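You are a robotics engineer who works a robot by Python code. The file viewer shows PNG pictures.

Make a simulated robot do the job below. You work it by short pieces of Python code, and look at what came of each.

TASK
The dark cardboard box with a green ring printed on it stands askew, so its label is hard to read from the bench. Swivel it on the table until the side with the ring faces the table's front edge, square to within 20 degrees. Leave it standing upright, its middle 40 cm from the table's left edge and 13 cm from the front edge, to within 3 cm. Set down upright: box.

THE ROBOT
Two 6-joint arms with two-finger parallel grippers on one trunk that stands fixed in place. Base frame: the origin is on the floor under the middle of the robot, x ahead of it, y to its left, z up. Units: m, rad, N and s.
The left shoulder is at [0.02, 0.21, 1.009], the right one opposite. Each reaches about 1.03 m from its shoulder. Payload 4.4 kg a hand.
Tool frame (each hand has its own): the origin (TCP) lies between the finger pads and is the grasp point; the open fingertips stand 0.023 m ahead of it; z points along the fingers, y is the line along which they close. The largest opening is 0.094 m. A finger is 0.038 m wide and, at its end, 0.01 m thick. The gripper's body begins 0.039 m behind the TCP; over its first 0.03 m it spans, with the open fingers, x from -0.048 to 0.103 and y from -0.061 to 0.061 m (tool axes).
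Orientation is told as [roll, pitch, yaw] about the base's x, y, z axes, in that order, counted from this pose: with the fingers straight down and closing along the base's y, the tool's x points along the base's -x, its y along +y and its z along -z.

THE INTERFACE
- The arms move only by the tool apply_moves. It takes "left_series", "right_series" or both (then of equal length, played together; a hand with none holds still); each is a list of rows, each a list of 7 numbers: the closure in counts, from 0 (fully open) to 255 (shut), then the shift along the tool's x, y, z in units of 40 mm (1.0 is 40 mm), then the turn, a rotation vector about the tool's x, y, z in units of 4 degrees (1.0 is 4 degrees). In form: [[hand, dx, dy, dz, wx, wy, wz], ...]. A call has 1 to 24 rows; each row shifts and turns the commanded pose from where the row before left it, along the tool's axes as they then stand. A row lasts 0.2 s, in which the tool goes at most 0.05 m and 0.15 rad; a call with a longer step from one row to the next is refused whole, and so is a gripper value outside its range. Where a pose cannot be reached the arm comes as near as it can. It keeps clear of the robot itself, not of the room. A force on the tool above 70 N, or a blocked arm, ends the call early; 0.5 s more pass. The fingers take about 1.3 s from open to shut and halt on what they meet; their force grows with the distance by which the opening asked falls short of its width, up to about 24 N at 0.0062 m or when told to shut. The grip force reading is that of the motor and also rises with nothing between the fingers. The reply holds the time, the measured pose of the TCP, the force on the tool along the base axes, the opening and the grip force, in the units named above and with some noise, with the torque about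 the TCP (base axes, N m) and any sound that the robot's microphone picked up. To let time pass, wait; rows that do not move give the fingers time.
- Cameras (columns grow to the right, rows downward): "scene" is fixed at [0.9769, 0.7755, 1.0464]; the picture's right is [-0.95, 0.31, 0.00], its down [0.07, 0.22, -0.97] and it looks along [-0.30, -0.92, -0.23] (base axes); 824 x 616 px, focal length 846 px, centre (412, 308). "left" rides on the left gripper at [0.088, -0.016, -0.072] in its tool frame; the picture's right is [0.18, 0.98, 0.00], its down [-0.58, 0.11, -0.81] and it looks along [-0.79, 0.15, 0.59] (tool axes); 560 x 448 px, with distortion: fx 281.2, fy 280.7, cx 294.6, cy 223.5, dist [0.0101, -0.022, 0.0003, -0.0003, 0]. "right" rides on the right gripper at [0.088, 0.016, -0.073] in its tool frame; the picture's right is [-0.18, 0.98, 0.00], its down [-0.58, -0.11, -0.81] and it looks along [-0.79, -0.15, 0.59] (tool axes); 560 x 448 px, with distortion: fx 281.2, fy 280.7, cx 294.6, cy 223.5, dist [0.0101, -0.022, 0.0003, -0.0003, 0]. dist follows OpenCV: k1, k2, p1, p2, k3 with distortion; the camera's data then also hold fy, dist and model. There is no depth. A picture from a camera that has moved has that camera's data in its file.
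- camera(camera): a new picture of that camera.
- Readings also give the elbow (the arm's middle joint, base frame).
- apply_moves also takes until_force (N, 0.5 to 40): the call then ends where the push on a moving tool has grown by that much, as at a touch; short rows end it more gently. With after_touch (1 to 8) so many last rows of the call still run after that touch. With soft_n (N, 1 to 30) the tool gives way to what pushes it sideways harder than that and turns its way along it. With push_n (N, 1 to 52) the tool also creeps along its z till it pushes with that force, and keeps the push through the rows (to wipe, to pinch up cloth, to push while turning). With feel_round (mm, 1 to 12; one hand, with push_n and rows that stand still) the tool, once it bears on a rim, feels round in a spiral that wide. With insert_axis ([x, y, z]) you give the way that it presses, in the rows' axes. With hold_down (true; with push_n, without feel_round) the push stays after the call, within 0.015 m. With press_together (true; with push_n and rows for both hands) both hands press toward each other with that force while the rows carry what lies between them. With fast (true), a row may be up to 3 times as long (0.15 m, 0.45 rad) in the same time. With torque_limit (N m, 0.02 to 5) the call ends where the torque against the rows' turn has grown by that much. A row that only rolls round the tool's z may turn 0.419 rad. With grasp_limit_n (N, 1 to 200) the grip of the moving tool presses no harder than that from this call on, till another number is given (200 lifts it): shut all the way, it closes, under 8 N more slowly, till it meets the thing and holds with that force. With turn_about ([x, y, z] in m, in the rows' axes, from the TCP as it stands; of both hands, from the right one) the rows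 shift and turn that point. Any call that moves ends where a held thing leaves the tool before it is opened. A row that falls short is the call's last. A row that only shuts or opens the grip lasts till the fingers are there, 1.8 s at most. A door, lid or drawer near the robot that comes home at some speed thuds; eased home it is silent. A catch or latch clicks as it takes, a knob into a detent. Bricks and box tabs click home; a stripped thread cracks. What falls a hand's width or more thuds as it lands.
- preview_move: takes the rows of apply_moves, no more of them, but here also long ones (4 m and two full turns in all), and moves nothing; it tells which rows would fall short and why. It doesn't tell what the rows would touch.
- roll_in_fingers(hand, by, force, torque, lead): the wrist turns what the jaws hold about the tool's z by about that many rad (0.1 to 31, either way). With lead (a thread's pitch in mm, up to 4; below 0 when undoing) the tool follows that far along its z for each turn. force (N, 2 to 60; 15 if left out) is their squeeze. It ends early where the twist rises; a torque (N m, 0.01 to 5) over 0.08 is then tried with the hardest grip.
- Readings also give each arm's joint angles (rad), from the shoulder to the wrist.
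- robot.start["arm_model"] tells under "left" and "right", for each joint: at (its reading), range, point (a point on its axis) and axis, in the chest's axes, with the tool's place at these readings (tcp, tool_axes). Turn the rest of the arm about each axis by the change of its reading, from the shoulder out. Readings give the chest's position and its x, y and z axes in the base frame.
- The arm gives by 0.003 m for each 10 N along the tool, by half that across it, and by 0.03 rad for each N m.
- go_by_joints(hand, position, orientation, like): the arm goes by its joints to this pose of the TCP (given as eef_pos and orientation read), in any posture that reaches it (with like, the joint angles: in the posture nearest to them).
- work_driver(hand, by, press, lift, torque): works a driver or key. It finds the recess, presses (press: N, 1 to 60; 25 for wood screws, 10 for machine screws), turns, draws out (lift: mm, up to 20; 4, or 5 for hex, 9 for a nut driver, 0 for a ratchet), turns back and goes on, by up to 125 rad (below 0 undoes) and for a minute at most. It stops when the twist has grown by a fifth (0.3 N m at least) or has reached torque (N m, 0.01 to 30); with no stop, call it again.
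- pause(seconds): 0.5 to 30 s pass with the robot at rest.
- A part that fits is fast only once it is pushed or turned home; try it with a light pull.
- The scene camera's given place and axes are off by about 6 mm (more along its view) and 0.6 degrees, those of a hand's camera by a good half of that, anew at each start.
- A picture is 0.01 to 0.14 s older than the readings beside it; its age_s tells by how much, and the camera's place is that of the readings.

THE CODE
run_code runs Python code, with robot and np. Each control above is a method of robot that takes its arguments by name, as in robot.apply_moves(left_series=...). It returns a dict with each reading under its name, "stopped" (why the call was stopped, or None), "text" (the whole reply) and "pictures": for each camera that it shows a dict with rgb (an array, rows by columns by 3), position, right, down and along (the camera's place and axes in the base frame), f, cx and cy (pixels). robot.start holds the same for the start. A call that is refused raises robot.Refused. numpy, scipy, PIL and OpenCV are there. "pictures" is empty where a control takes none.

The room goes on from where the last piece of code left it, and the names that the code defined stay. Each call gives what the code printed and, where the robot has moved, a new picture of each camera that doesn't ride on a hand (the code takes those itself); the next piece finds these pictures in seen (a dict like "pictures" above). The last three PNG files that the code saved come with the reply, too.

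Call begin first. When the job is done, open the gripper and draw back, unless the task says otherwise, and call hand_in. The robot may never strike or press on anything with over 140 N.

Request:
begin()

```text
The code runs in /workdir/runs/start0.
t: 0.0
left_eef_pos: [0.6548, 0.226, 0.9884]
left_orientation: [0.0, -0.001, 0.0]
left_wrist_force: [0.2, -0.1, 0.2]
left_torque: [0.01, 0.03, -0.01]
left_opening: 0.0939
left_gripper_force: 0.1
left_joint angles: [-0.161, 0.637, 0.0, 1.672, -0.433, 0.937, 0.438]
left_elbow: [0.328, 0.2846, 1.3548]
right_eef_pos: [0.5297, -0.1967, 0.9878]
right_orientation: [0.003, 0.001, 0.001]
right_wrist_force: [-0.6, -0.2, -0.4]
right_torque: [-0.01, 0.0, 0.0]
right_opening: 0.0939
right_gripper_force: 0.1
right_joint angles: [-0.246, 0.447, 0.0, 2.094, -0.506, 0.756, 0.644]
right_elbow: [0.254, -0.2928, 1.4094]
chest position: [0.0013, 0.0006, 1.0092]
chest axes: [[1.0, 0.0, 0.0], [0.0, 1.0, 0.0], [0.0, 0.0, 1.0]]
at 0 s; pictures: scene
```

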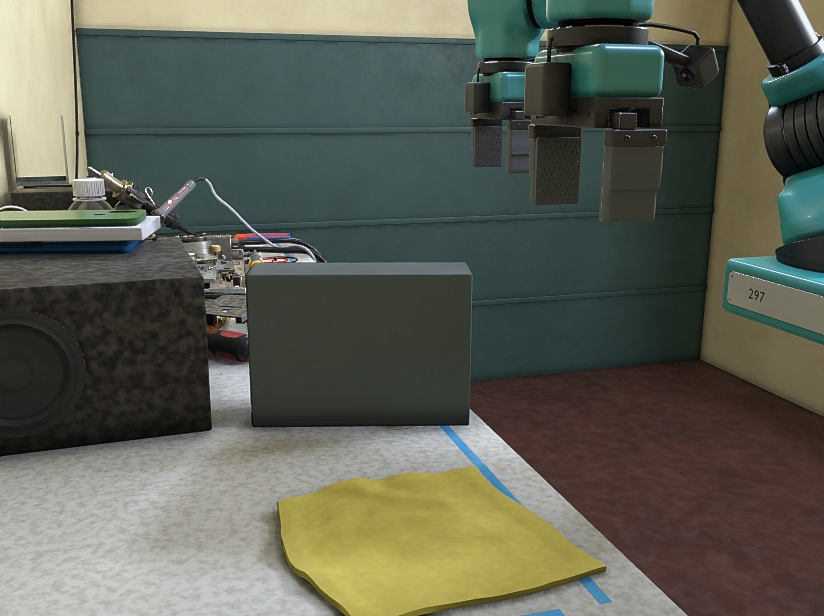

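```python
from PIL import Image
import json
def save(p,name,scale=1):
    im=Image.fromarray(p['rgb'])
    if scale!=1: im=im.resize((int(im.width*scale),int(im.height*scale)),Image.LANCZOS)
    im.save(name)
P={}
for c in ['left','right','scene']:
    r=robot.camera(camera=c)
    print(r['text'])
    p=r['pictures'][c]; P[c]=p
    print({k:v for k,v in p.items() if k!='rgb'})
    save(p,c+'0.png',2 if c!='scene' else 1.5)
print(robot.start.keys())
print(robot.start['arm_model'])
```

```text
taken
{'position': array([0.5657, 0.2101, 1.0627]), 'right': array([-1.822e-01,  9.833e-01, -2.000e-04]), 'down': array([0.5809, 0.1078, 0.8068]), 'along': array([ 0.7933,  0.1468, -0.5909]), 'f': 281.2, 'cx': 294.6, 'cy': 223.5, 'fy': 280.7, 'dist': array([ 0.0101, -0.022 ,  0.0003, -0.0003,  0.    ]), 'model': 'radial', 'age_s': 0.041}
taken
{'position': array([ 0.4415, -0.1815,  1.0597]), 'right': array([ 1.852e-01,  9.827e-01, -9.000e-04]), 'down': array([ 0.581 , -0.1088,  0.8067]), 'along': array([ 0.7926, -0.1499, -0.5911]), 'f': 281.2, 'cx': 294.6, 'cy': 223.5, 'fy': 280.7, 'dist': array([ 0.0101, -0.022 ,  0.0003, -0.0003,  0.    ]), 'model': 'radial', 'age_s': 0.043}
taken
{'position': array([0.9769, 0.7755, 1.0464]), 'right': array([-0.9514,  0.3079,  0.    ]), 'down': array([ 0.0724,  0.2235, -0.972 ]), 'along': array([-0.2993, -0.9248, -0.235 ]), 'f': 846.2, 'cx': 412.0, 'cy': 308.0, 'age_s': 0.076}
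dict_keys(['stopped', 'text', 't', 'left_eef_pos', 'left_orientation', 'left_wrist_force', 'left_torque', 'left_opening', 'left_gripper_force', 'left_joint angles', 'left_elbow', 'right_eef_pos', 'right_orientation', 'right_wrist_force', 'right_torque', 'right_opening', 'right_gripper_force', 'right_joint angles', 'right_elbow', 'chest position', 'chest axes', 'pictures', 'arm_model'])
{'left': {'at': [-0.16144, 0.63687, 0.0, 1.67203, -0.43249, 0.93707, 0.43755], 'range': [[-2.25147, 2.25147], [-1.46608, 2.05949], [0.0, 0.0], [0.03491, 2.56563], [-2.86234, 2.86234], [-2.00713, 2.00713], [-3.00197, 3.00197]], 'point': [[0.02, 0.1484, -0.1677], [0.02, 0.2096, 0.0], [0.1023, 0.2357, 0.1105], [0.327, 0.2832, 0.3474], [0.4408, 0.2489, 0.3073], [0.6547, 0.2266, 0.1583], [0.6547, 0.2265, 0.0883]], 'axis': [[0.0, 0.3429, 0.9394], [0.1607, 0.9272, -0.3384], [0.0, 0.0, 0.0], [0.1607, 0.9272, -0.3384], [-0.7302, 0.3424, 0.5913], [0.4243, 0.9055, -0.0005], [-0.0007, 0.0009, 1.0]], 'slides': [False, False, False, False, False, False, False], 'tcp': [0.6548, 0.2264, -0.0187], 'tool_axes': [[-1.0, 0.0005, -0.0007], [0.0005, 1.0, -0.0008], [0.0007, -0.0009, -1.0]]}, 'right': {'at': [-0.24644, 0.44611, 0.0, 2.0944, -0.5058, 0.75643, 0.64455], 'range': [[-2.25147, 2.25147], [-1.46608, 2.05949], [0.0, 0.0], [0.03491, 2.56563], [-2.86234, 2.86234], [-2.00713, 2.00713], [-3.00197, 3.00197]], 'point': [[0.02, -0.1484, -0.1677], [0.02, -0.2096, 0.0], [0.0787, -0.2392, 0.1239], [0.2515, -0.2935, 0.3996], [0.3493, -0.2448, 0.338], [0.5299, -0.1974, 0.1548], [0.5299, -0.1974, 0.0848]], 'axis': [[0.0, 0.3429, -0.9394], [-0.2439, 0.911, 0.3325], [0.0, 0.0, 0.0], [-0.2439, 0.911, 0.3325], [0.5485, 0.4124, -0.7274], [-0.6009, 0.7994, 0.0001], [-0.0001, 0.0, -1.0]], 'slides': [False, False, False, False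, False, False, False], 'tcp': [0.5299, -0.1974, -0.0222], 'tool_axes': [[-1.0, -0.0001, 0.0001], [-0.0001, 1.0, 0.0], [-0.0001, 0.0, -1.0]]}}
at 0 s; pictures: left0.png, right0.png, scene0.png
```

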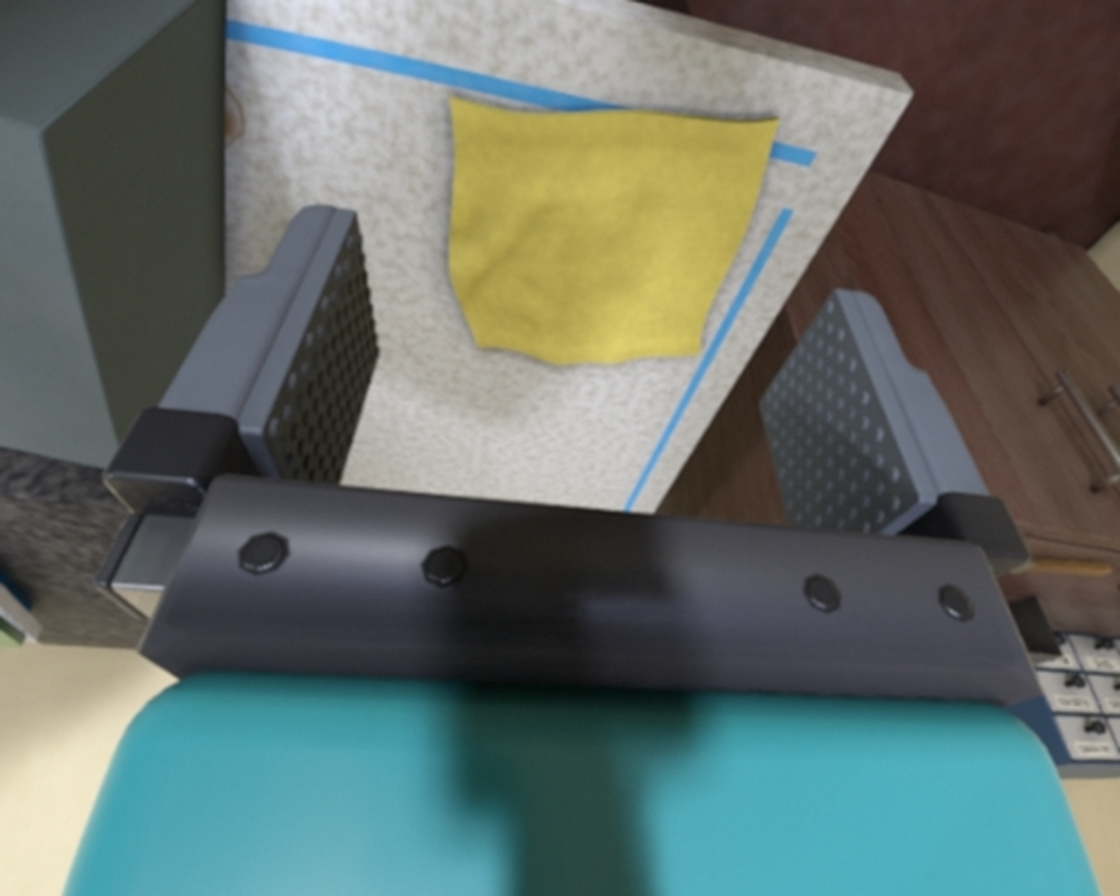

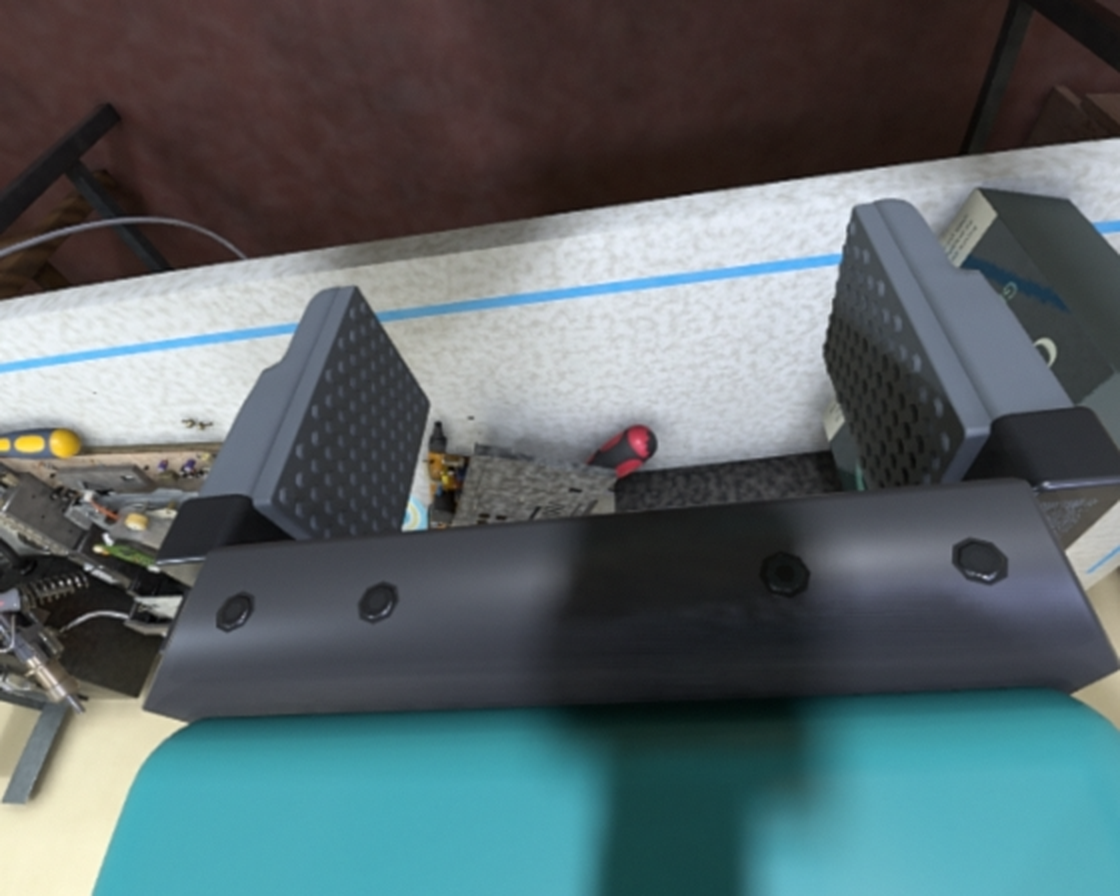

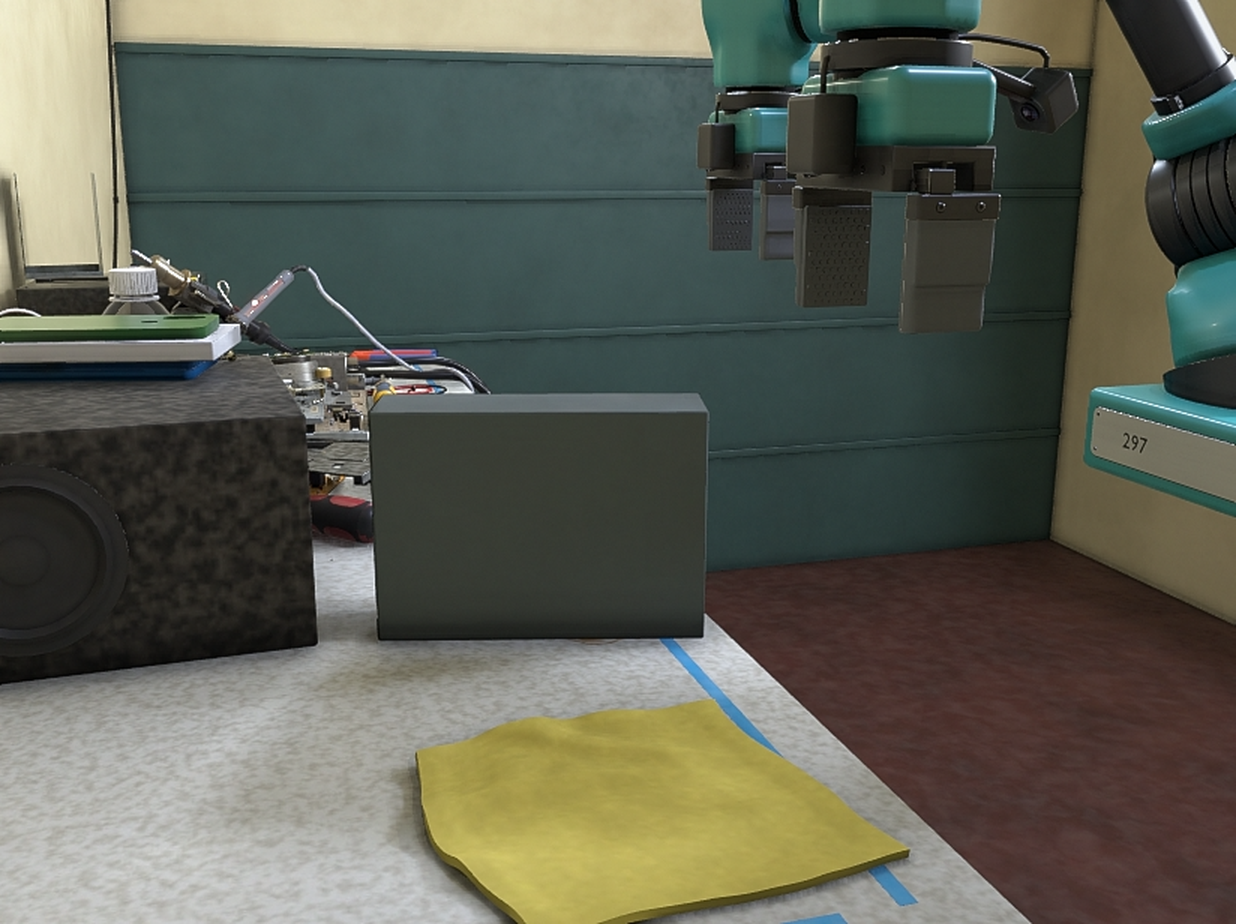

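```python
import cv2
def ray(p,u,v):
    if 'dist' in p:
        K=np.array([[p['f'],0,p['cx']],[0,p['fy'],p['cy']],[0,0,1]])
        x,y=cv2.undistortPoints(np.array([[[u,v]]],float),K,np.array(p['dist']))[0,0]
    else:
        x,y=(u-p['cx'])/p['f'],(v-p['cy'])/p['f']
    d=np.array(p['along'])+x*np.array(p['right'])+y*np.array(p['down'])
    return np.array(p['position']),d/np.linalg.norm(d)
def tri(*obs):
    A=np.zeros((3,3));b=np.zeros(3);R=[]
    for p,u,v in obs:
        o,d=ray(p,u,v);M=np.eye(3)-np.outer(d,d);A+=M;b+=M@o;R.append((o,M))
    X=np.linalg.solve(A,b)
    return X.round(4),[round(float(np.linalg.norm(M@(X-o))),4) for o,M in R]
def onz(p,u,v,z):
    o,d=ray(p,u,v);return (o+d*(z-o[2])/d[2]).round(4)
def proj(p,X):
    X=np.array(X,float)-p['position'];c=np.array([X@p['right'],X@p['down'],X@p['along']])
    if 'dist' in p:
        K=np.array([[p['f'],0,p['cx']],[0,p['fy'],p['cy']],[0,0,1]])
        return cv2.projectPoints(c[None],np.zeros(3),np.zeros(3),K,np.array(p['dist']))[0][0,0]
    return np.array([p['cx']+p['f']*c[0]/c[2],p['cy']+p['f']*c[1]/c[2]])
L,Rr,S=P['left'],P['right'],P['scene']
print('tape end',tri((L,407.5,79),(S,606,602)))
print('cloth c1',tri((L,389,60),(S,606,570)))
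print('cloth c2',tri((L,226,48.5),(S,476,467)))
print('box top',tri((L,21.5,64),(S,472,275)))
```

```text
tape end (array([0.7071, 0.3629, 0.7387]), [0.007, 0.007])
cloth c1 (array([0.6902, 0.3324, 0.741 ]), [0.0062, 0.0062])
cloth c2 (array([0.7126, 0.1586, 0.7415]), [0.0078, 0.0078])
box top (array([0.6791, 0.0535, 0.885 ]), [0.0068, 0.0068])
at 0 s; pictures: none, as the robot has not moved
```

```python
z=0.74
print('L corner',onz(L,456,47.5,z),'left edge',onz(L,330,255,z),onz(L,400,142,z),'front',onz(L,330,6,z))
print('R front',onz(Rr,0,149,z),onz(Rr,280,107,z),onz(Rr,559,70,z))
print('S front',onz(S,471,410,z),onz(S,686,615,z))
print('S box bottom',onz(S,252,426,z),onz(S,469,424,z))
print('S box top',[onz(S,*q,0.885) for q in [(247,276),(472,275),(253,264),(465,262)]])
print('speaker',onz(S,211,430,z),onz(S,0,455,z))
print('R box',onz(Rr,489,94,z),onz(Rr,533,99,z))
print('R screwdriver',onz(Rr,320,220,z+.015),'speaker',onz(Rr,310,238,z),onz(Rr,415,226,z))
Image.fromarray(S['rgb'][230:470,180:520]).resize((1360,960),Image.LANCZOS).save('a.png')
Image.fromarray(Rr['rgb'][60:280,380:560]).resize((900,1100),Image.LANCZOS).save('b.png')
```

```text
L corner [0.6602 0.3998 0.74  ] left edge [1.1045 0.3924 0.74  ] [0.7833 0.3993 0.74  ] front [0.6502 0.2597 0.74  ]
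R front [ 0.6143 -0.6441  0.74  ] [ 0.6287 -0.2353  0.74  ] [0.6393 0.0809 0.74  ]
S front [0.6664 0.013  0.74  ] [0.6739 0.3876 0.74  ]
S box bottom [ 0.8865 -0.0116  0.74  ] [0.6828 0.0488 0.74  ]
S box top [array([ 0.882 , -0.0332,  0.885 ]), array([0.6742, 0.0289, 0.885 ]), array([ 0.8681, -0.0945,  0.885 ]), array([ 0.6554, -0.0376,  0.885 ])]
speaker [ 0.9255 -0.0133  0.74  ] [ 1.1108 -0.0104  0.74  ]
R box [0.6573 0.0115 0.74  ] [0.673 0.067 0.74 ]
R screwdriver [ 0.848  -0.2118  0.755 ] speaker [ 0.926  -0.2407  0.74  ] [ 0.9213 -0.034   0.74  ]
at 0 s; pictures: a.png, b.png
```

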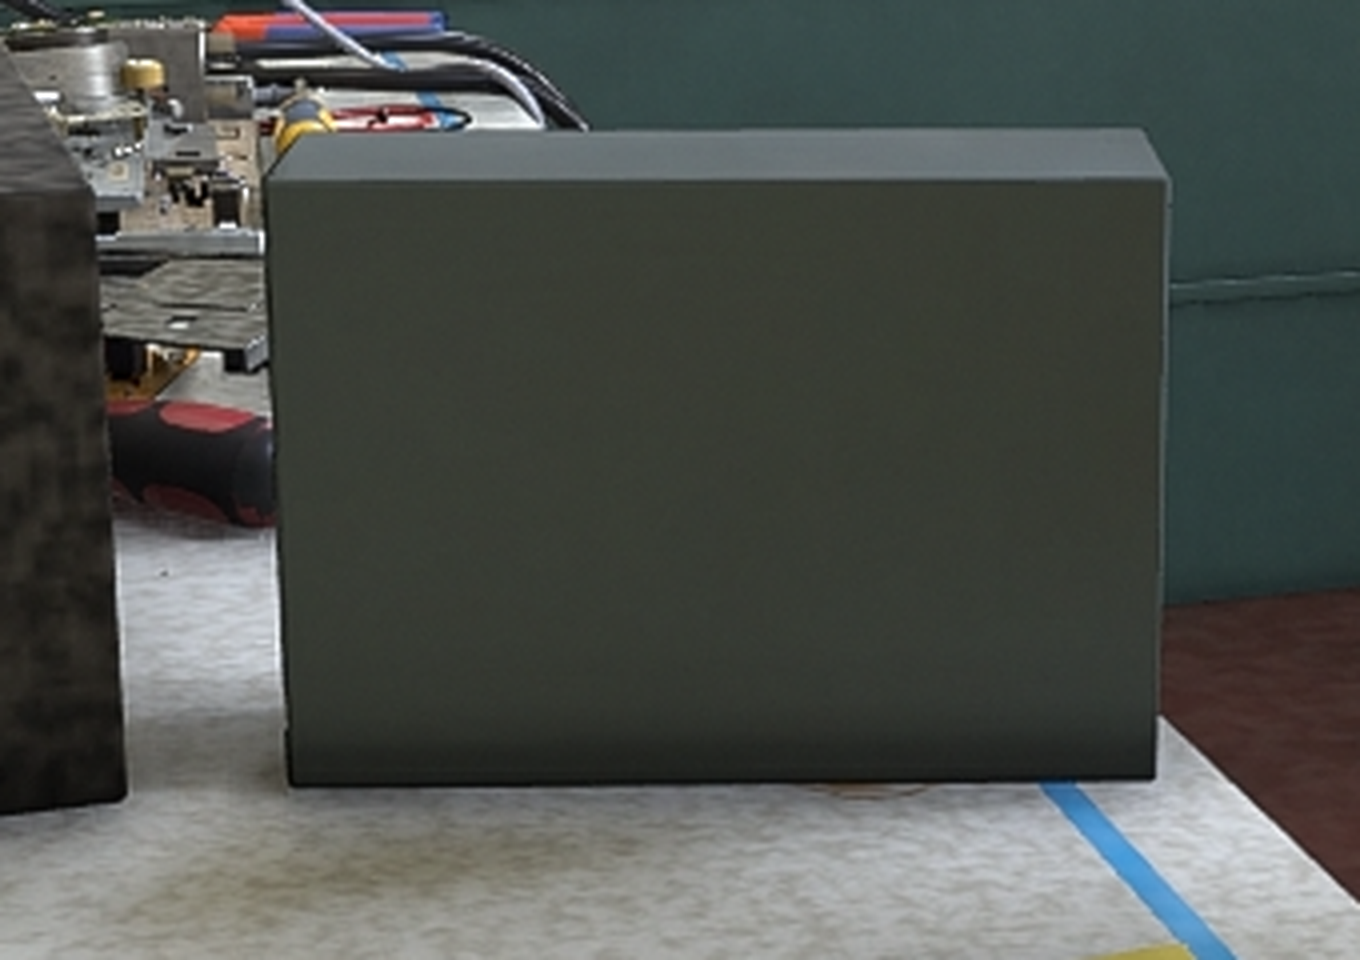

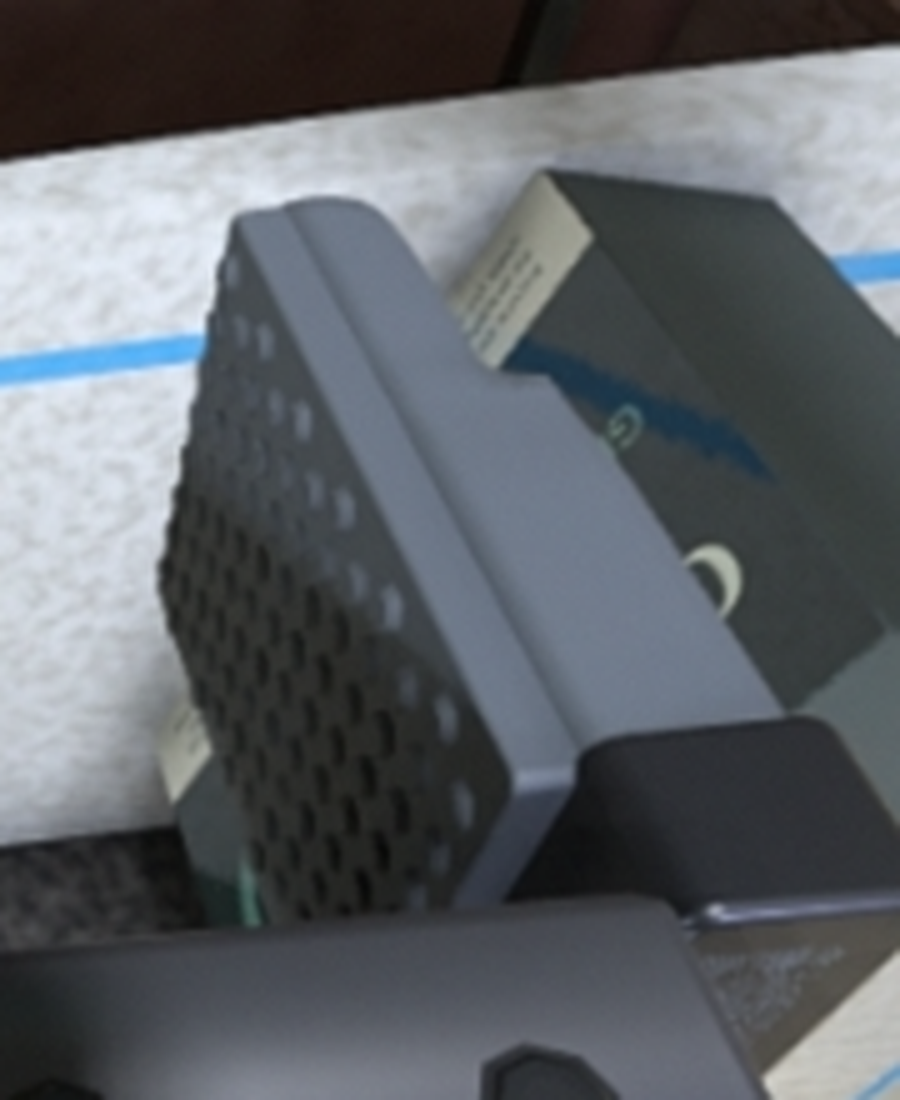

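```python
from scipy.spatial.transform import Rotation as Rot
R0=np.diag([-1.,1,-1])
def Rof(rpy): return Rot.from_euler('xyz',rpy).as_matrix()@R0
state={'r':robot.start}
grip={'left':0,'right':0}
def pose(h):
    r=state['r'];return np.array(r[h+'_eef_pos'],float),Rof(r[h+'_orientation'])
def plan(h,pos,rpy,step=0.03,astep=0.1,g=None,start=None):
    p,R=pose(h) if start is None else start
    Rt=Rof(np.radians(rpy));pos=np.array(pos,float)
    w=Rot.from_matrix(R.T@Rt).as_rotvec()
    n=int(max(1,np.ceil(np.linalg.norm(pos-p)/step),np.ceil(np.linalg.norm(w)/astep)))
    rows=[];dR=Rot.from_rotvec(w/n).as_matrix()
    for i in range(n):
        d=R.T@(pos-p)/n
        rows.append([grip[h] if g is None else g,*(d/0.04),*(np.degrees(w/n)/4)]);R=R@dR
    return [[float(x) for x in r] for r in rows]
def show(r,h):
    print(r['stopped'],'|',r[h+'_eef_pos'],np.degrees(r[h+'_orientation']).round(1),'F',r[h+'_wrist_force'],'T',r[h+'_torque'],'open',r[h+'_opening'],r[h+'_gripper_force'],'q',r[h+'_joint angles'])
def run(h,rows,**kw):
    for i in range(0,len(rows),24):
        r=robot.apply_moves(**{h+'_series':rows[i:i+24]},**kw);state['r']=r
        if r['stopped']: break
    show(r,h);return r
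def move(h,pos,rpy,step=0.03,astep=0.1,**kw):
    return run(h,plan(h,pos,rpy,step,astep),**kw)
def snap(c,name,scale=2):
    p=robot.camera(camera=c)['pictures'][c];P[name]=p;save(p,name+'.png',scale);return p
rows=plan('right',[0.67,-0.11,1.06],[0,0,55])
print(robot.preview_move(right_series=rows)['text'])
r=run('right',rows)
print(r['text'])
snap('right','r1')
```

```text
every row is in reach
None | [0.6703, -0.1098, 1.0582] [ 0.   0.2 55.2] F [0.6, -0.4, 0.0] T [-0.02, 0.02, -0.01] open 0.0939 0.1 q [-0.356, 0.686, 0.0, 1.494, -0.368, 1.117, -0.417]
t: 2.5
left_eef_pos: [0.6548, 0.226, 0.9884]
left_orientation: [0.0, -0.002, 0.0]
left_wrist_force: [0.0, 1.2, -0.2]
left_torque: [0.0, 0.01, 0.0]
left_opening: 0.0939
left_gripper_force: 0.0
left_joint angles: [-0.162, 0.637, 0.0, 1.672, -0.433, 0.937, 0.438]
left_elbow: [0.328, 0.2846, 1.3548]
right_eef_pos: [0.6703, -0.1098, 1.0582]
right_orientation: [0.0, 0.004, 0.963]
right_wrist_force: [0.6, -0.4, 0.0]
right_torque: [-0.02, 0.02, -0.01]
right_opening: 0.0939
right_gripper_force: 0.1
right_joint angles: [-0.356, 0.686, 0.0, 1.494, -0.368, 1.117, -0.417]
right_elbow: [0.3276, -0.2161, 1.365]
right joints allow a turn about the tool's z of: [3.316, -2.443]
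chest position: [0.0013, 0.0006, 1.0092]
chest axes: [[1.0, 0.0, 0.0], [0.0, 1.0, 0.0], [0.0, 0.0, 1.0]]
at 2 s; pictures: scene, r1.png
```

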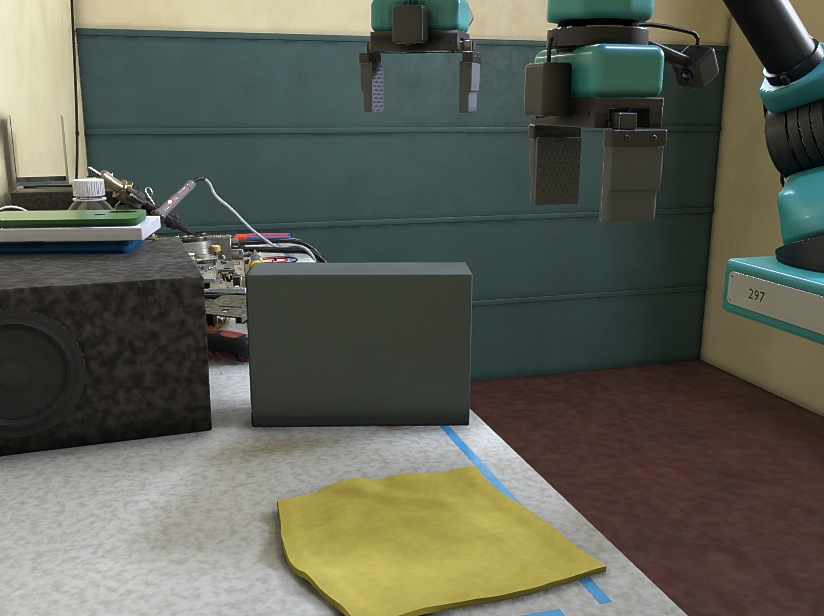

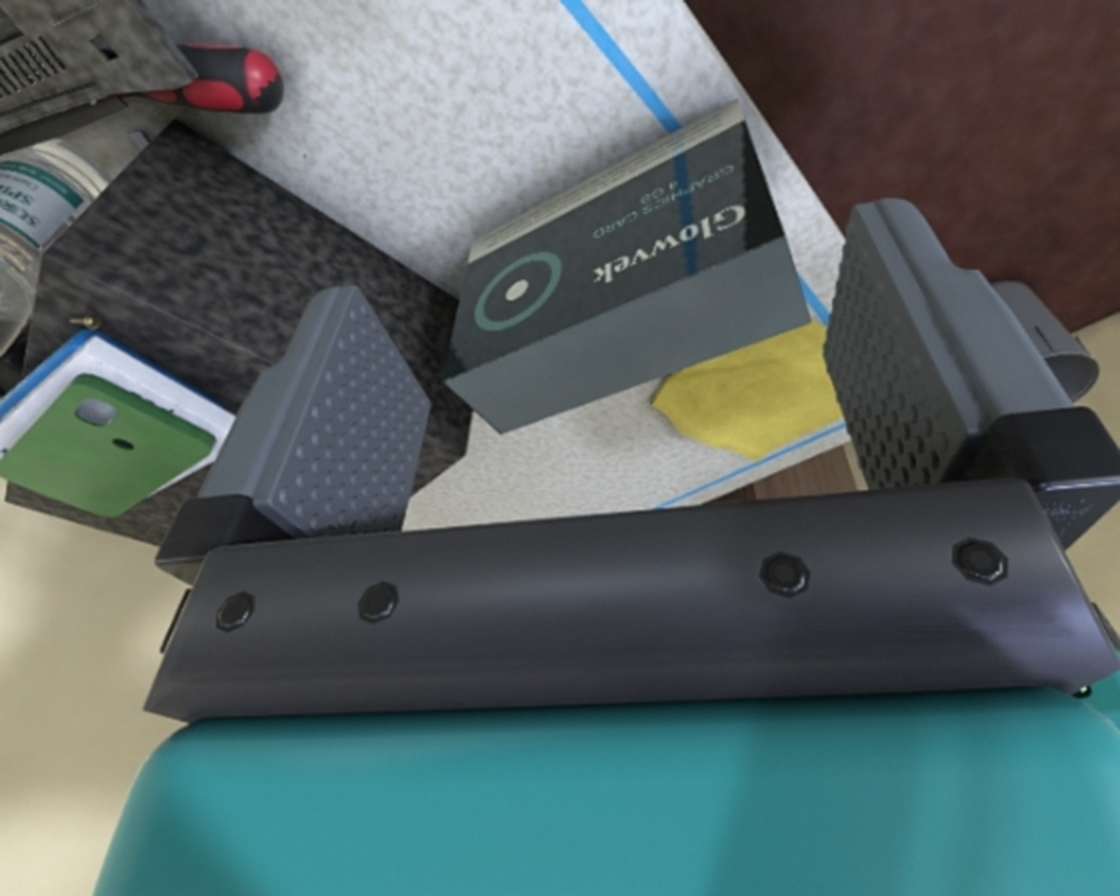

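```python
move('right',[0.66,-0.06,1.10],[0,15,0]); snap('right','r2')
move('left',[0.64,0.30,1.08],[0,15,0]); snap('left','l1')
move('left',[0.67,0.22,1.08],[0,10,-55]); snap('left','l2')
```

```text
None | [0.6586, -0.0616, 1.1002] [ 0.1 14.8 -0.2] F [0.2, 0.2, 0.0] T [-0.01, 0.02, -0.02] open 0.0939 0.0 q [-0.419, 0.785, 0.0, 1.22, -0.197, 1.522, 0.517]
None | [0.6392, 0.301, 1.0802] [-0.3 14.8  0. ] F [0.5, -0.6, 0.2] T [0.04, 0.0, -0.02] open 0.0939 0.0 q [-0.098, 0.604, 0.0, 1.408, -0.307, 1.44, 0.232]
None | [0.6716, 0.2196, 1.0812] [  0.2  10.3 -55.2] F [-0.3, -0.1, 0.0] T [-0.04, 0.0, 0.0] open 0.0939 0.0 q [-0.243, 0.653, 0.0, 1.44, -0.471, 1.316, -0.52]
at 9 s; pictures: scene, r2.png, l1.png, l2.png
```

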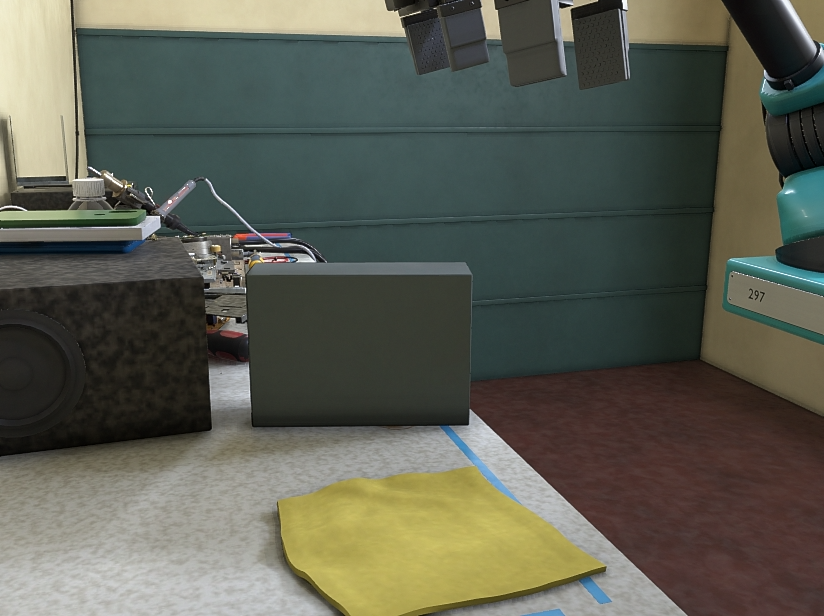

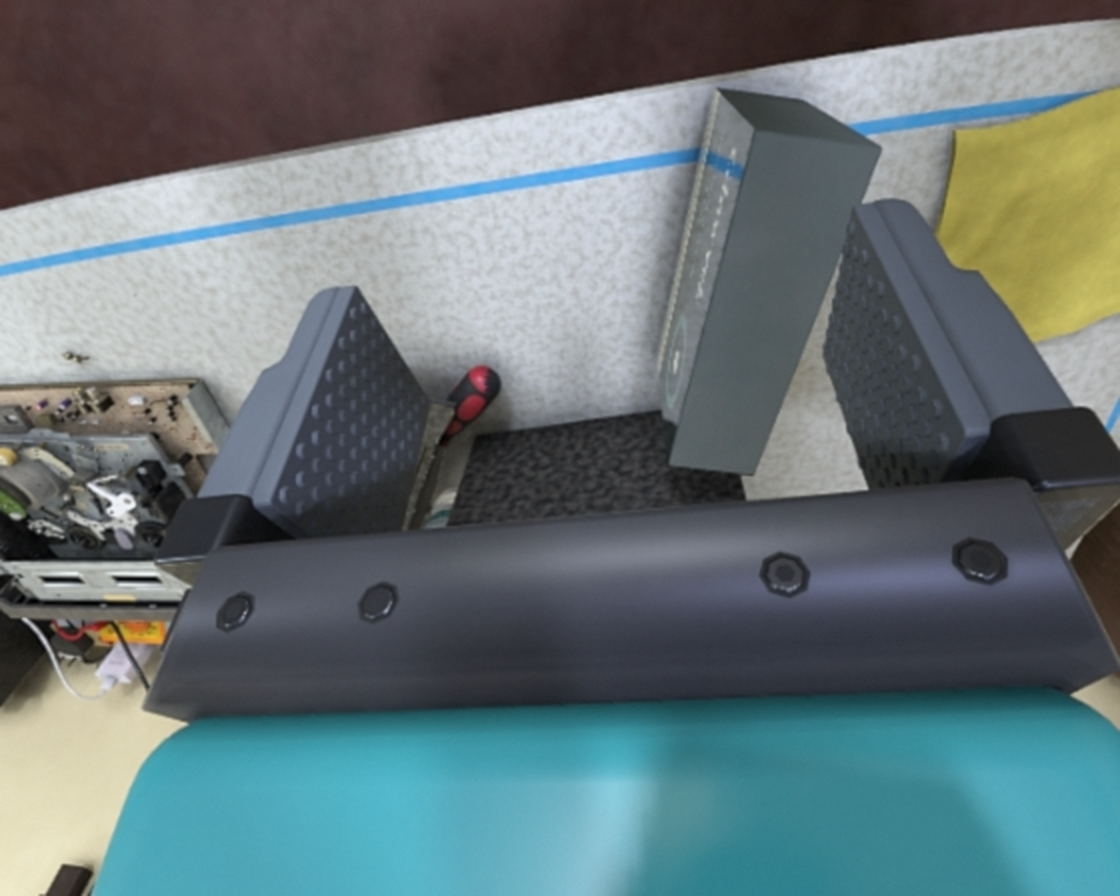

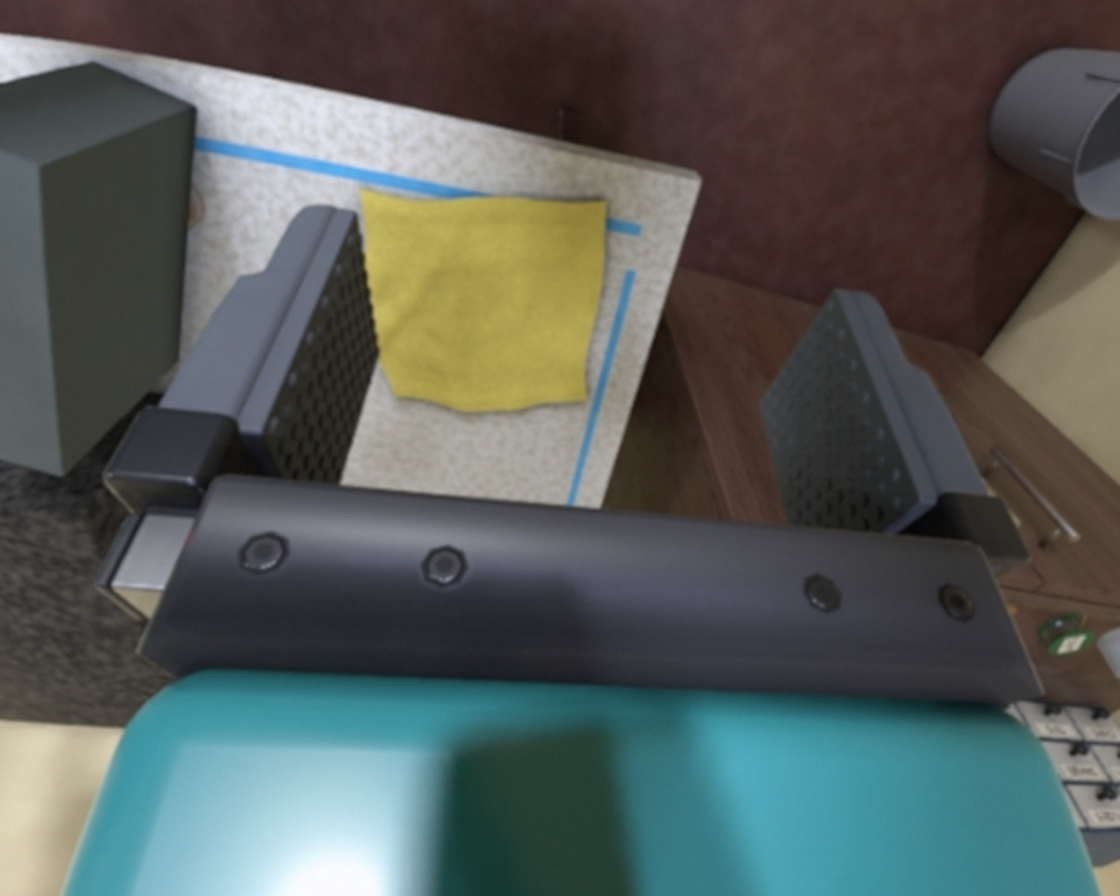

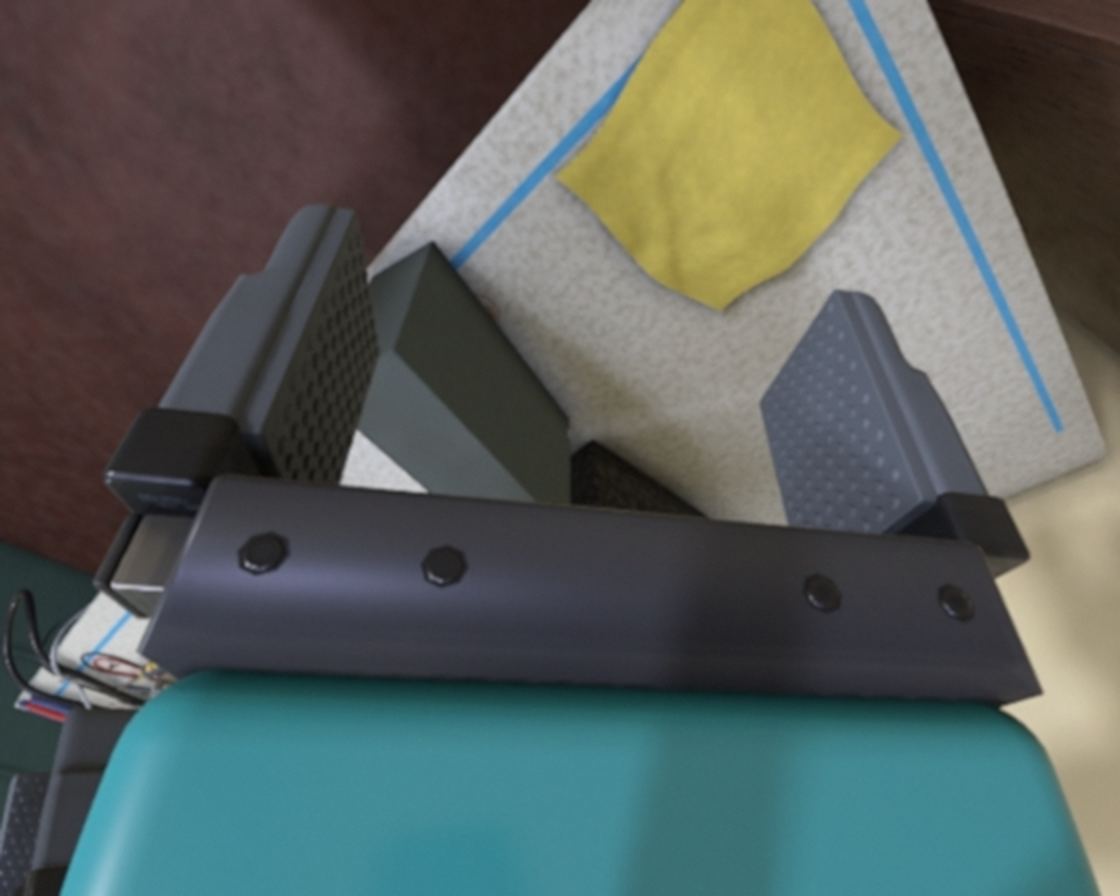

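```python
from scipy.optimize import least_squares
camof={'left':0,'l1':0,'l2':0,'right':1,'r1':1,'r2':1,'scene':2}
obs={'r1':dict(nrb=(738,100),nrt=(783,236),nlt=(810,321),flt=(501,433),frt=(445,381),frb=(472,238),c3=(652,402),c4=(757,459)),
'r2':dict(nrb=(718,88),nlb=(801,99),nrt=(755,128),nlt=(881,149),flt=(753,474),frt=(670,464),c2=(955,130)),
'l1':dict(nrb=(92,62),nlb=(196,106),nlt=(41,166),flt=(62,476),tc=(701,180),c1=(607,201),c2=(360,188),c3=(396,397),c4=(586,401),te=(640,230)),
'l2':dict(nlb=(432,241),nlt=(396,350),flb=(569,419),c2=(557,177),c3=(722,309),c4=(901,135),sp=(592,441)),
'left':dict(nlt=(43,128),tc=(912,95),c1=(778,120),c2=(452,97),c3=(478,346),c4=(700,354),te=(815,158)),
'right':dict(nrb=(978,187),nlb=(1068,199)),
'scene':dict(flt=(247,276),nlt=(472,275),flb=(252,426),nlb=(469,424),nrt=(465,262),frt=(255,263),c1=(606,570),c2=(476,467),c3=(278,501),te=(606,602),sp=(211,430))}
pts=['tc','c1','c2','c3','c4','te','sp']
def corr(p,e):
    M=np.array([p['right'],p['down'],p['along']]).T
    U,_,Vt=np.linalg.svd(M);M=U@Vt
    M2=M@Rot.from_rotvec(e[3:]).as_matrix()
    q=dict(p);q['position']=p['position']+M@e[:3];q['right'],q['down'],q['along']=M2.T;return q
def corner(b,k):
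    cx,cy,a,Lb,W,H,zt=b
    u=np.array([np.cos(a),np.sin(a),0]);v=np.array([-np.sin(a),np.cos(a),0])
    return np.array([cx,cy,zt+(H if k[2]=='t' else 0)])+u*Lb/2*(1 if k[0]=='f' else -1)+v*W/2*(1 if k[1]=='l' else -1)
def res(x):
    b=x[:7];E=x[7:25].reshape(3,6);Q=x[25:].reshape(-1,3);out=[]
    for n,o in obs.items():
        p=corr(P[n],E[camof[n]])
        for k,uv in o.items():
            X=Q[pts.index(k)] if k in pts else corner(b,k)
            out+=list((proj(p,X)-np.array(uv)/(1 if n=='scene' else 2))/1.0)
    for i,s in enumerate([.55,.55,1]):
        out+=list(E[i,:3]/(0.005*s))+list(E[i,3:]/(0.008*s))
    for k in ['tc','te','sp']: out.append((Q[pts.index(k),2]-b[6])/0.001)
    return np.array(out)
x0=np.r_[0.77,0,-0.29,0.21,0.058,0.145,0.74,np.zeros(18),np.array([[.66,.4,.74],[.69,.33,.74],[.71,.16,.74],[.88,.17,.74],[.88,.33,.74],[.7,.36,.74],[.92,0,.74]]).ravel()]
sol=least_squares(res,x0,x_scale=0.01)
x=sol.x;B=x[:7];E=x[7:25].reshape(3,6)
print('box',B.round(4),np.degrees(B[2]));print(E.round(4));print(dict(zip(pts,x[25:].reshape(-1,3).round(4))))
print('rms',np.sqrt(np.mean(sol.fun**2)),np.abs(sol.fun).max())
print('sd',np.sqrt(np.diag(np.linalg.inv(sol.jac.T@sol.jac)))[:7].round(4))
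C={n:corr(P[n],E[camof[n]]) for n in camof};zt=B[6]
print('front', onz(C['r2'],0,105,zt),onz(C['r2'],280,51,zt),onz(C['r2'],559,10,zt),onz(C['l1'],200,53,zt),onz(C['l2'],295,0,zt),onz(C['scene'],471,410,zt),onz(C['scene'],686,615,zt))
print('left',onz(C['l1'],301,253,zt),onz(C['l2'],465,0,zt),onz(C['l2'],552,227,zt))
print('speaker',onz(C['r2'],238,218,zt),onz(C['r2'],330,205,zt),onz(C['r1'],88,60,zt))
```

```text
box [ 0.7705  0.003  -0.2891  0.2101  0.0603  0.1486  0.7381] -16.562508043062177
[[-0.0019  0.004   0.0046 -0.002   0.0051  0.0021]
 [-0.0026  0.0006  0.0054 -0.003  -0.0031 -0.0031]
 [ 0.0034  0.0021 -0.0036 -0.004   0.0064 -0.0004]]
{'tc': array([0.6671, 0.4035, 0.738 ]), 'c1': array([0.6918, 0.3386, 0.7398]), 'c2': array([0.7129, 0.1637, 0.7413]), 'c3': array([0.8853, 0.1837, 0.7461]), 'c4': array([0.8666, 0.3542, 0.7413]), 'te': array([0.709 , 0.3688, 0.7378]), 'sp': array([ 0.9189, -0.0027,  0.7376])}
rms 0.6514970807432909 1.9691880513033884
sd [0.0007 0.0007 0.0037 0.0008 0.0006 0.0007 0.0015]
front [ 0.6395 -0.5739  0.7381] [ 0.6518 -0.1013  0.7381] [0.6621 0.2571 0.7381] [0.6561 0.1925 0.7381] [0.6585 0.2506 0.7381] [0.662  0.0271 0.7381] [0.6701 0.3967 0.7381]
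left [1.0058 0.398  0.7381] [0.8052 0.4012 0.7381] [1.3611 0.382  0.7381]
speaker [ 0.9273 -0.2506  0.7381] [ 0.9221 -0.0602  0.7381] [ 0.9253 -0.2492  0.7381]
at 9 s; pictures: none, as the robot has not moved
```

```python
move('right',[0.52,-0.24,1.03],[0,0,35])
rows=plan('left',[0.7705,0.003,0.865],[0,0,-16.6])
rows+=plan('left',[0.785,0.0,0.865],[0,0,-91.6],start=(np.array([0.7705,0.003,0.865]),Rof(np.radians([0,0,-16.6]))),astep=0.14)
print(len(rows),robot.preview_move(left_series=rows[:24])['text'])
move('left',[0.7705,0.003,1.0],[0,0,-16.6])
move('left',[0.7705,0.003,0.935],[0,0,-16.6],step=0.015)
snap('left','l3');snap('right','r3')
```

```text
None | [0.5218, -0.2401, 1.0297] [-0.3  0.  35. ] F [0.2, -0.1, -0.2] T [-0.01, 0.01, 0.01] open 0.0939 0.0 q [-0.206, 0.351, 0.0, 2.068, -0.468, 0.85, -0.07]
21 every row is in reach
None | [0.7712, 0.0015, 0.9994] [  0.    0.1 -16.6] F [-0.1, -0.7, 0.9] T [0.0, 0.01, 0.0] open 0.0939 0.0 q [-0.41, 1.065, 0.0, 0.965, -0.337, 1.276, 0.244]
None | [0.7675, 0.0033, 0.935] [  0.    0.  -16.7] F [0.5, 0.3, 0.5] T [-0.03, 0.01, -0.04] open 0.0939 0.0 q [-0.382, 1.098, 0.0, 1.065, -0.36, 1.141, 0.267]
at 14 s; pictures: scene, l3.png, r3.png
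```

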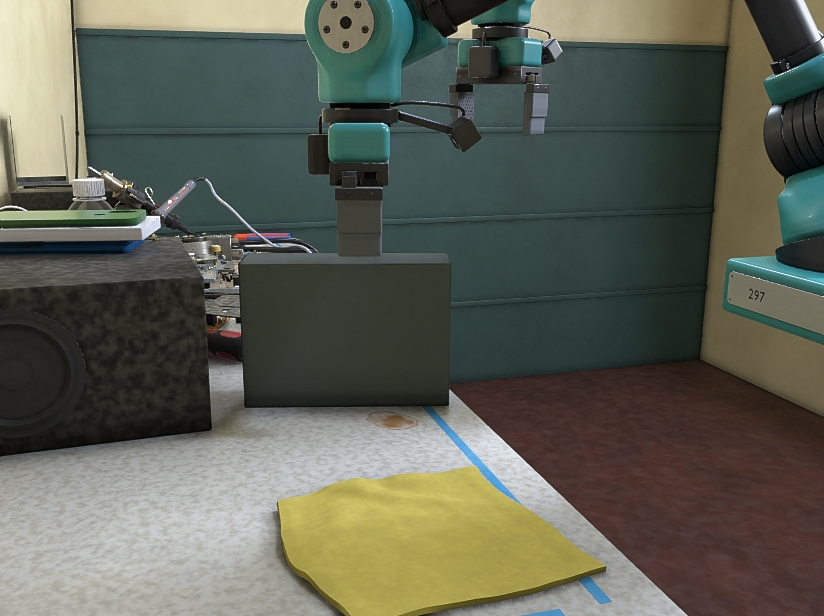

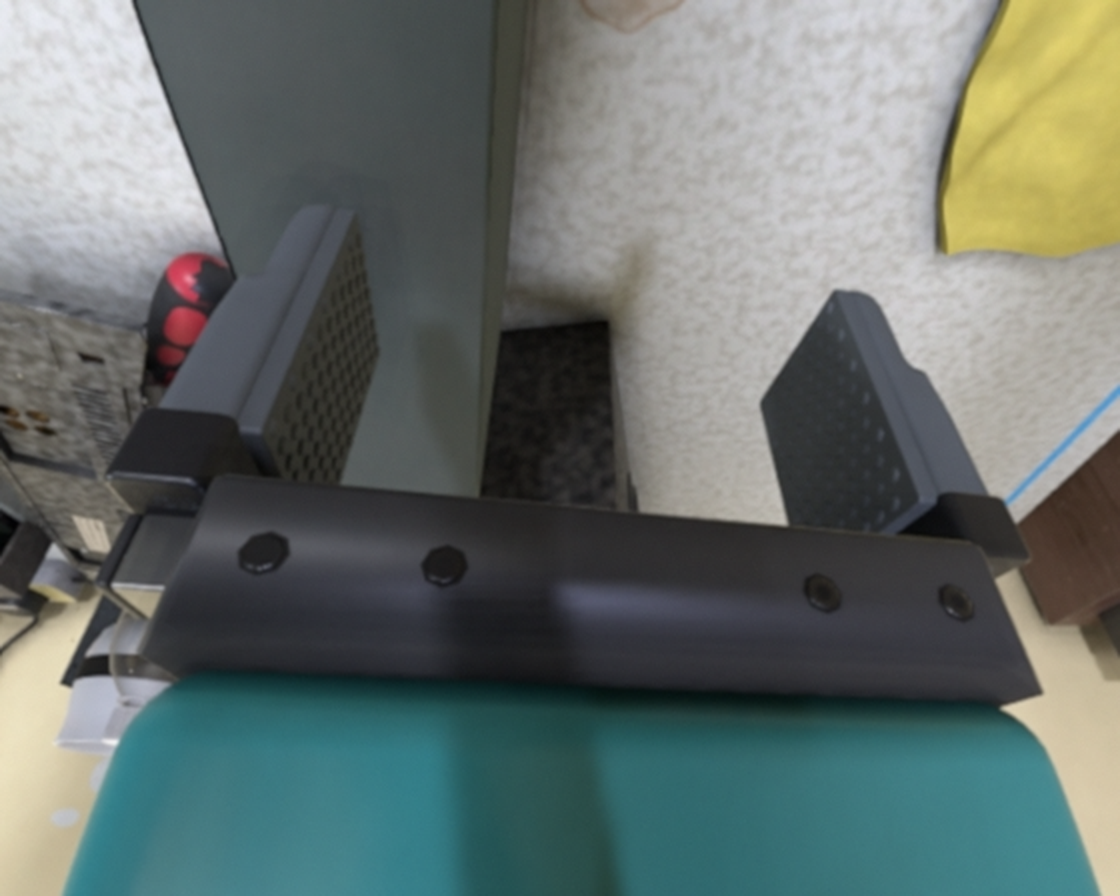

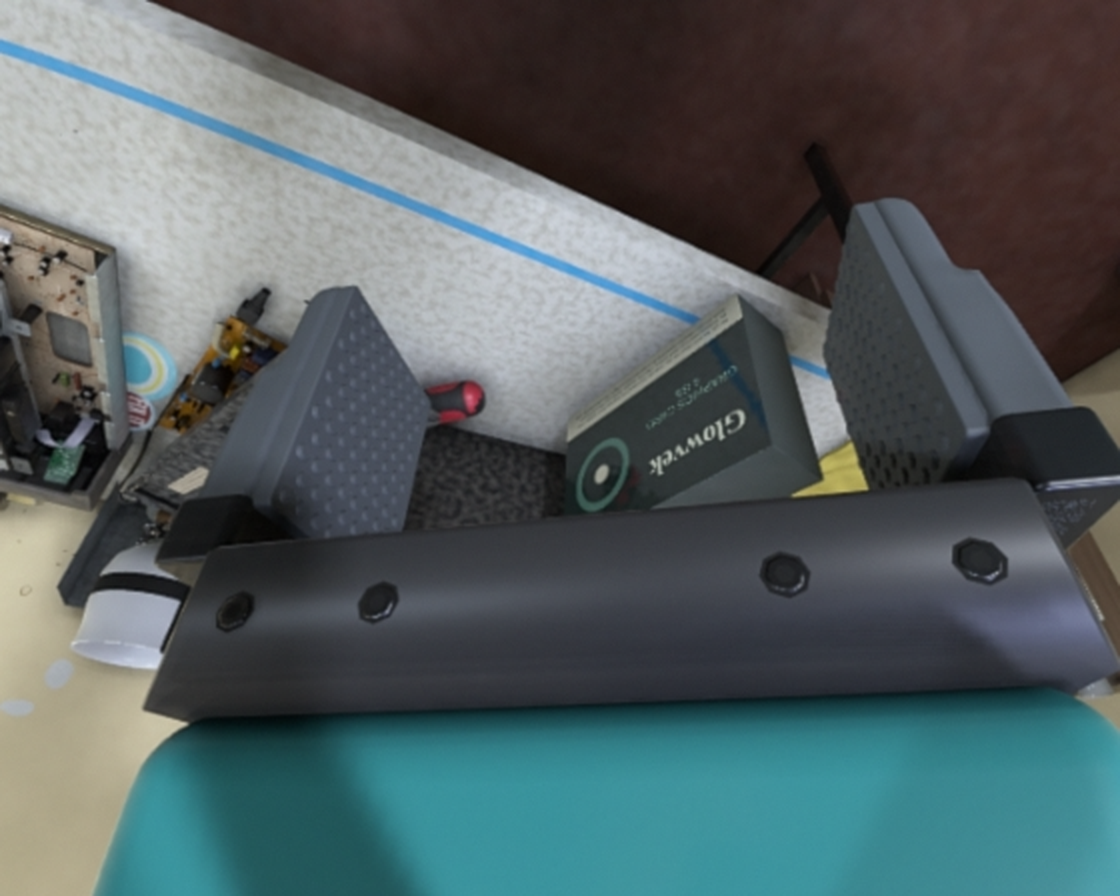

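```python
print(state['r']['text'])
s1=snap('scene','s1',1)
move('left',[0.72,-0.03,1.04],[0,15,-16.6])
r=robot.pause(seconds=2);state['r']=r;print(r['text'])
s2=snap('scene','s2',1)
d=np.abs(s1['rgb'].astype(int)-s2['rgb'].astype(int))[262:420,230:470].mean(2)
print('diff',d.mean(),(d>25).sum())
Image.fromarray(s2['rgb'][230:470,180:520]).resize((1360,960),Image.LANCZOS).save('a.png')
snap('left','l4');snap('right','r4')
```

```text
t: 14.5
left_eef_pos: [0.7675, 0.0033, 0.935]
left_orientation: [0.0, 0.0, -0.292]
left_wrist_force: [0.5, 0.3, 0.5]
left_torque: [-0.03, 0.01, -0.04]
left_opening: 0.0939
left_gripper_force: 0.0
left_joint angles: [-0.382, 1.098, 0.0, 1.065, -0.36, 1.141, 0.267]
left_elbow: [0.4272, 0.1182, 1.2307]
right_eef_pos: [0.5217, -0.2396, 1.0296]
right_orientation: [-0.004, 0.0, 0.608]
right_wrist_force: [-0.1, 1.0, -0.2]
right_torque: [0.01, -0.04, 0.0]
right_opening: 0.0939
right_gripper_force: 0.0
right_joint angles: [-0.208, 0.353, 0.0, 2.068, -0.466, 0.852, -0.07]
right_elbow: [0.2134, -0.3173, 1.4208]
left joints allow a turn about the tool's z of: [3.142, -2.618]
chest position: [0.0013, 0.0006, 1.0092]
chest axes: [[1.0, 0.0, 0.0], [0.0, 1.0, 0.0], [0.0, 0.0, 1.0]]
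None | [0.7215, -0.0292, 1.0406] [  0.1  15.3 -16.6] F [-0.2, -0.1, 0.4] T [-0.04, -0.01, 0.01] open 0.0939 0.1 q [-0.473, 1.096, 0.0, 0.826, -0.246, 1.651, 0.265]
t: 17.7
left_eef_pos: [0.7218, -0.0291, 1.0403]
left_orientation: [0.0, 0.267, -0.289]
left_wrist_force: [0.9, 0.2, 0.0]
left_mean force: [-0.17, 0.23, 0.04]
left_torque: [0.02, 0.02, 0.0]
left_opening: 0.0939
left_gripper_force: 0.0
left_joint angles: [-0.473, 1.098, 0.0, 0.826, -0.244, 1.651, 0.265]
left_elbow: [0.4065, 0.0847, 1.2409]
right_eef_pos: [0.5212, -0.2392, 1.0294]
right_orientation: [-0.004, 0.0, 0.608]
right_wrist_force: [0.0, 0.2, 0.3]
right_mean force: [0.06, -0.2, 0.14]
right_torque: [-0.01, -0.05, 0.0]
right_opening: 0.0939
right_gripper_force: 0.0
right_joint angles: [-0.208, 0.353, 0.0, 2.068, -0.466, 0.852, -0.07]
right_elbow: [0.2134, -0.3173, 1.4208]
chest position: [0.0013, 0.0006, 1.0092]
chest axes: [[1.0, 0.0, 0.0], [0.0, 1.0, 0.0], [0.0, 0.0, 1.0]]
diff 15.392255625879045 6347
at 18 s; pictures: scene, a.png, l4.png, r4.png
```

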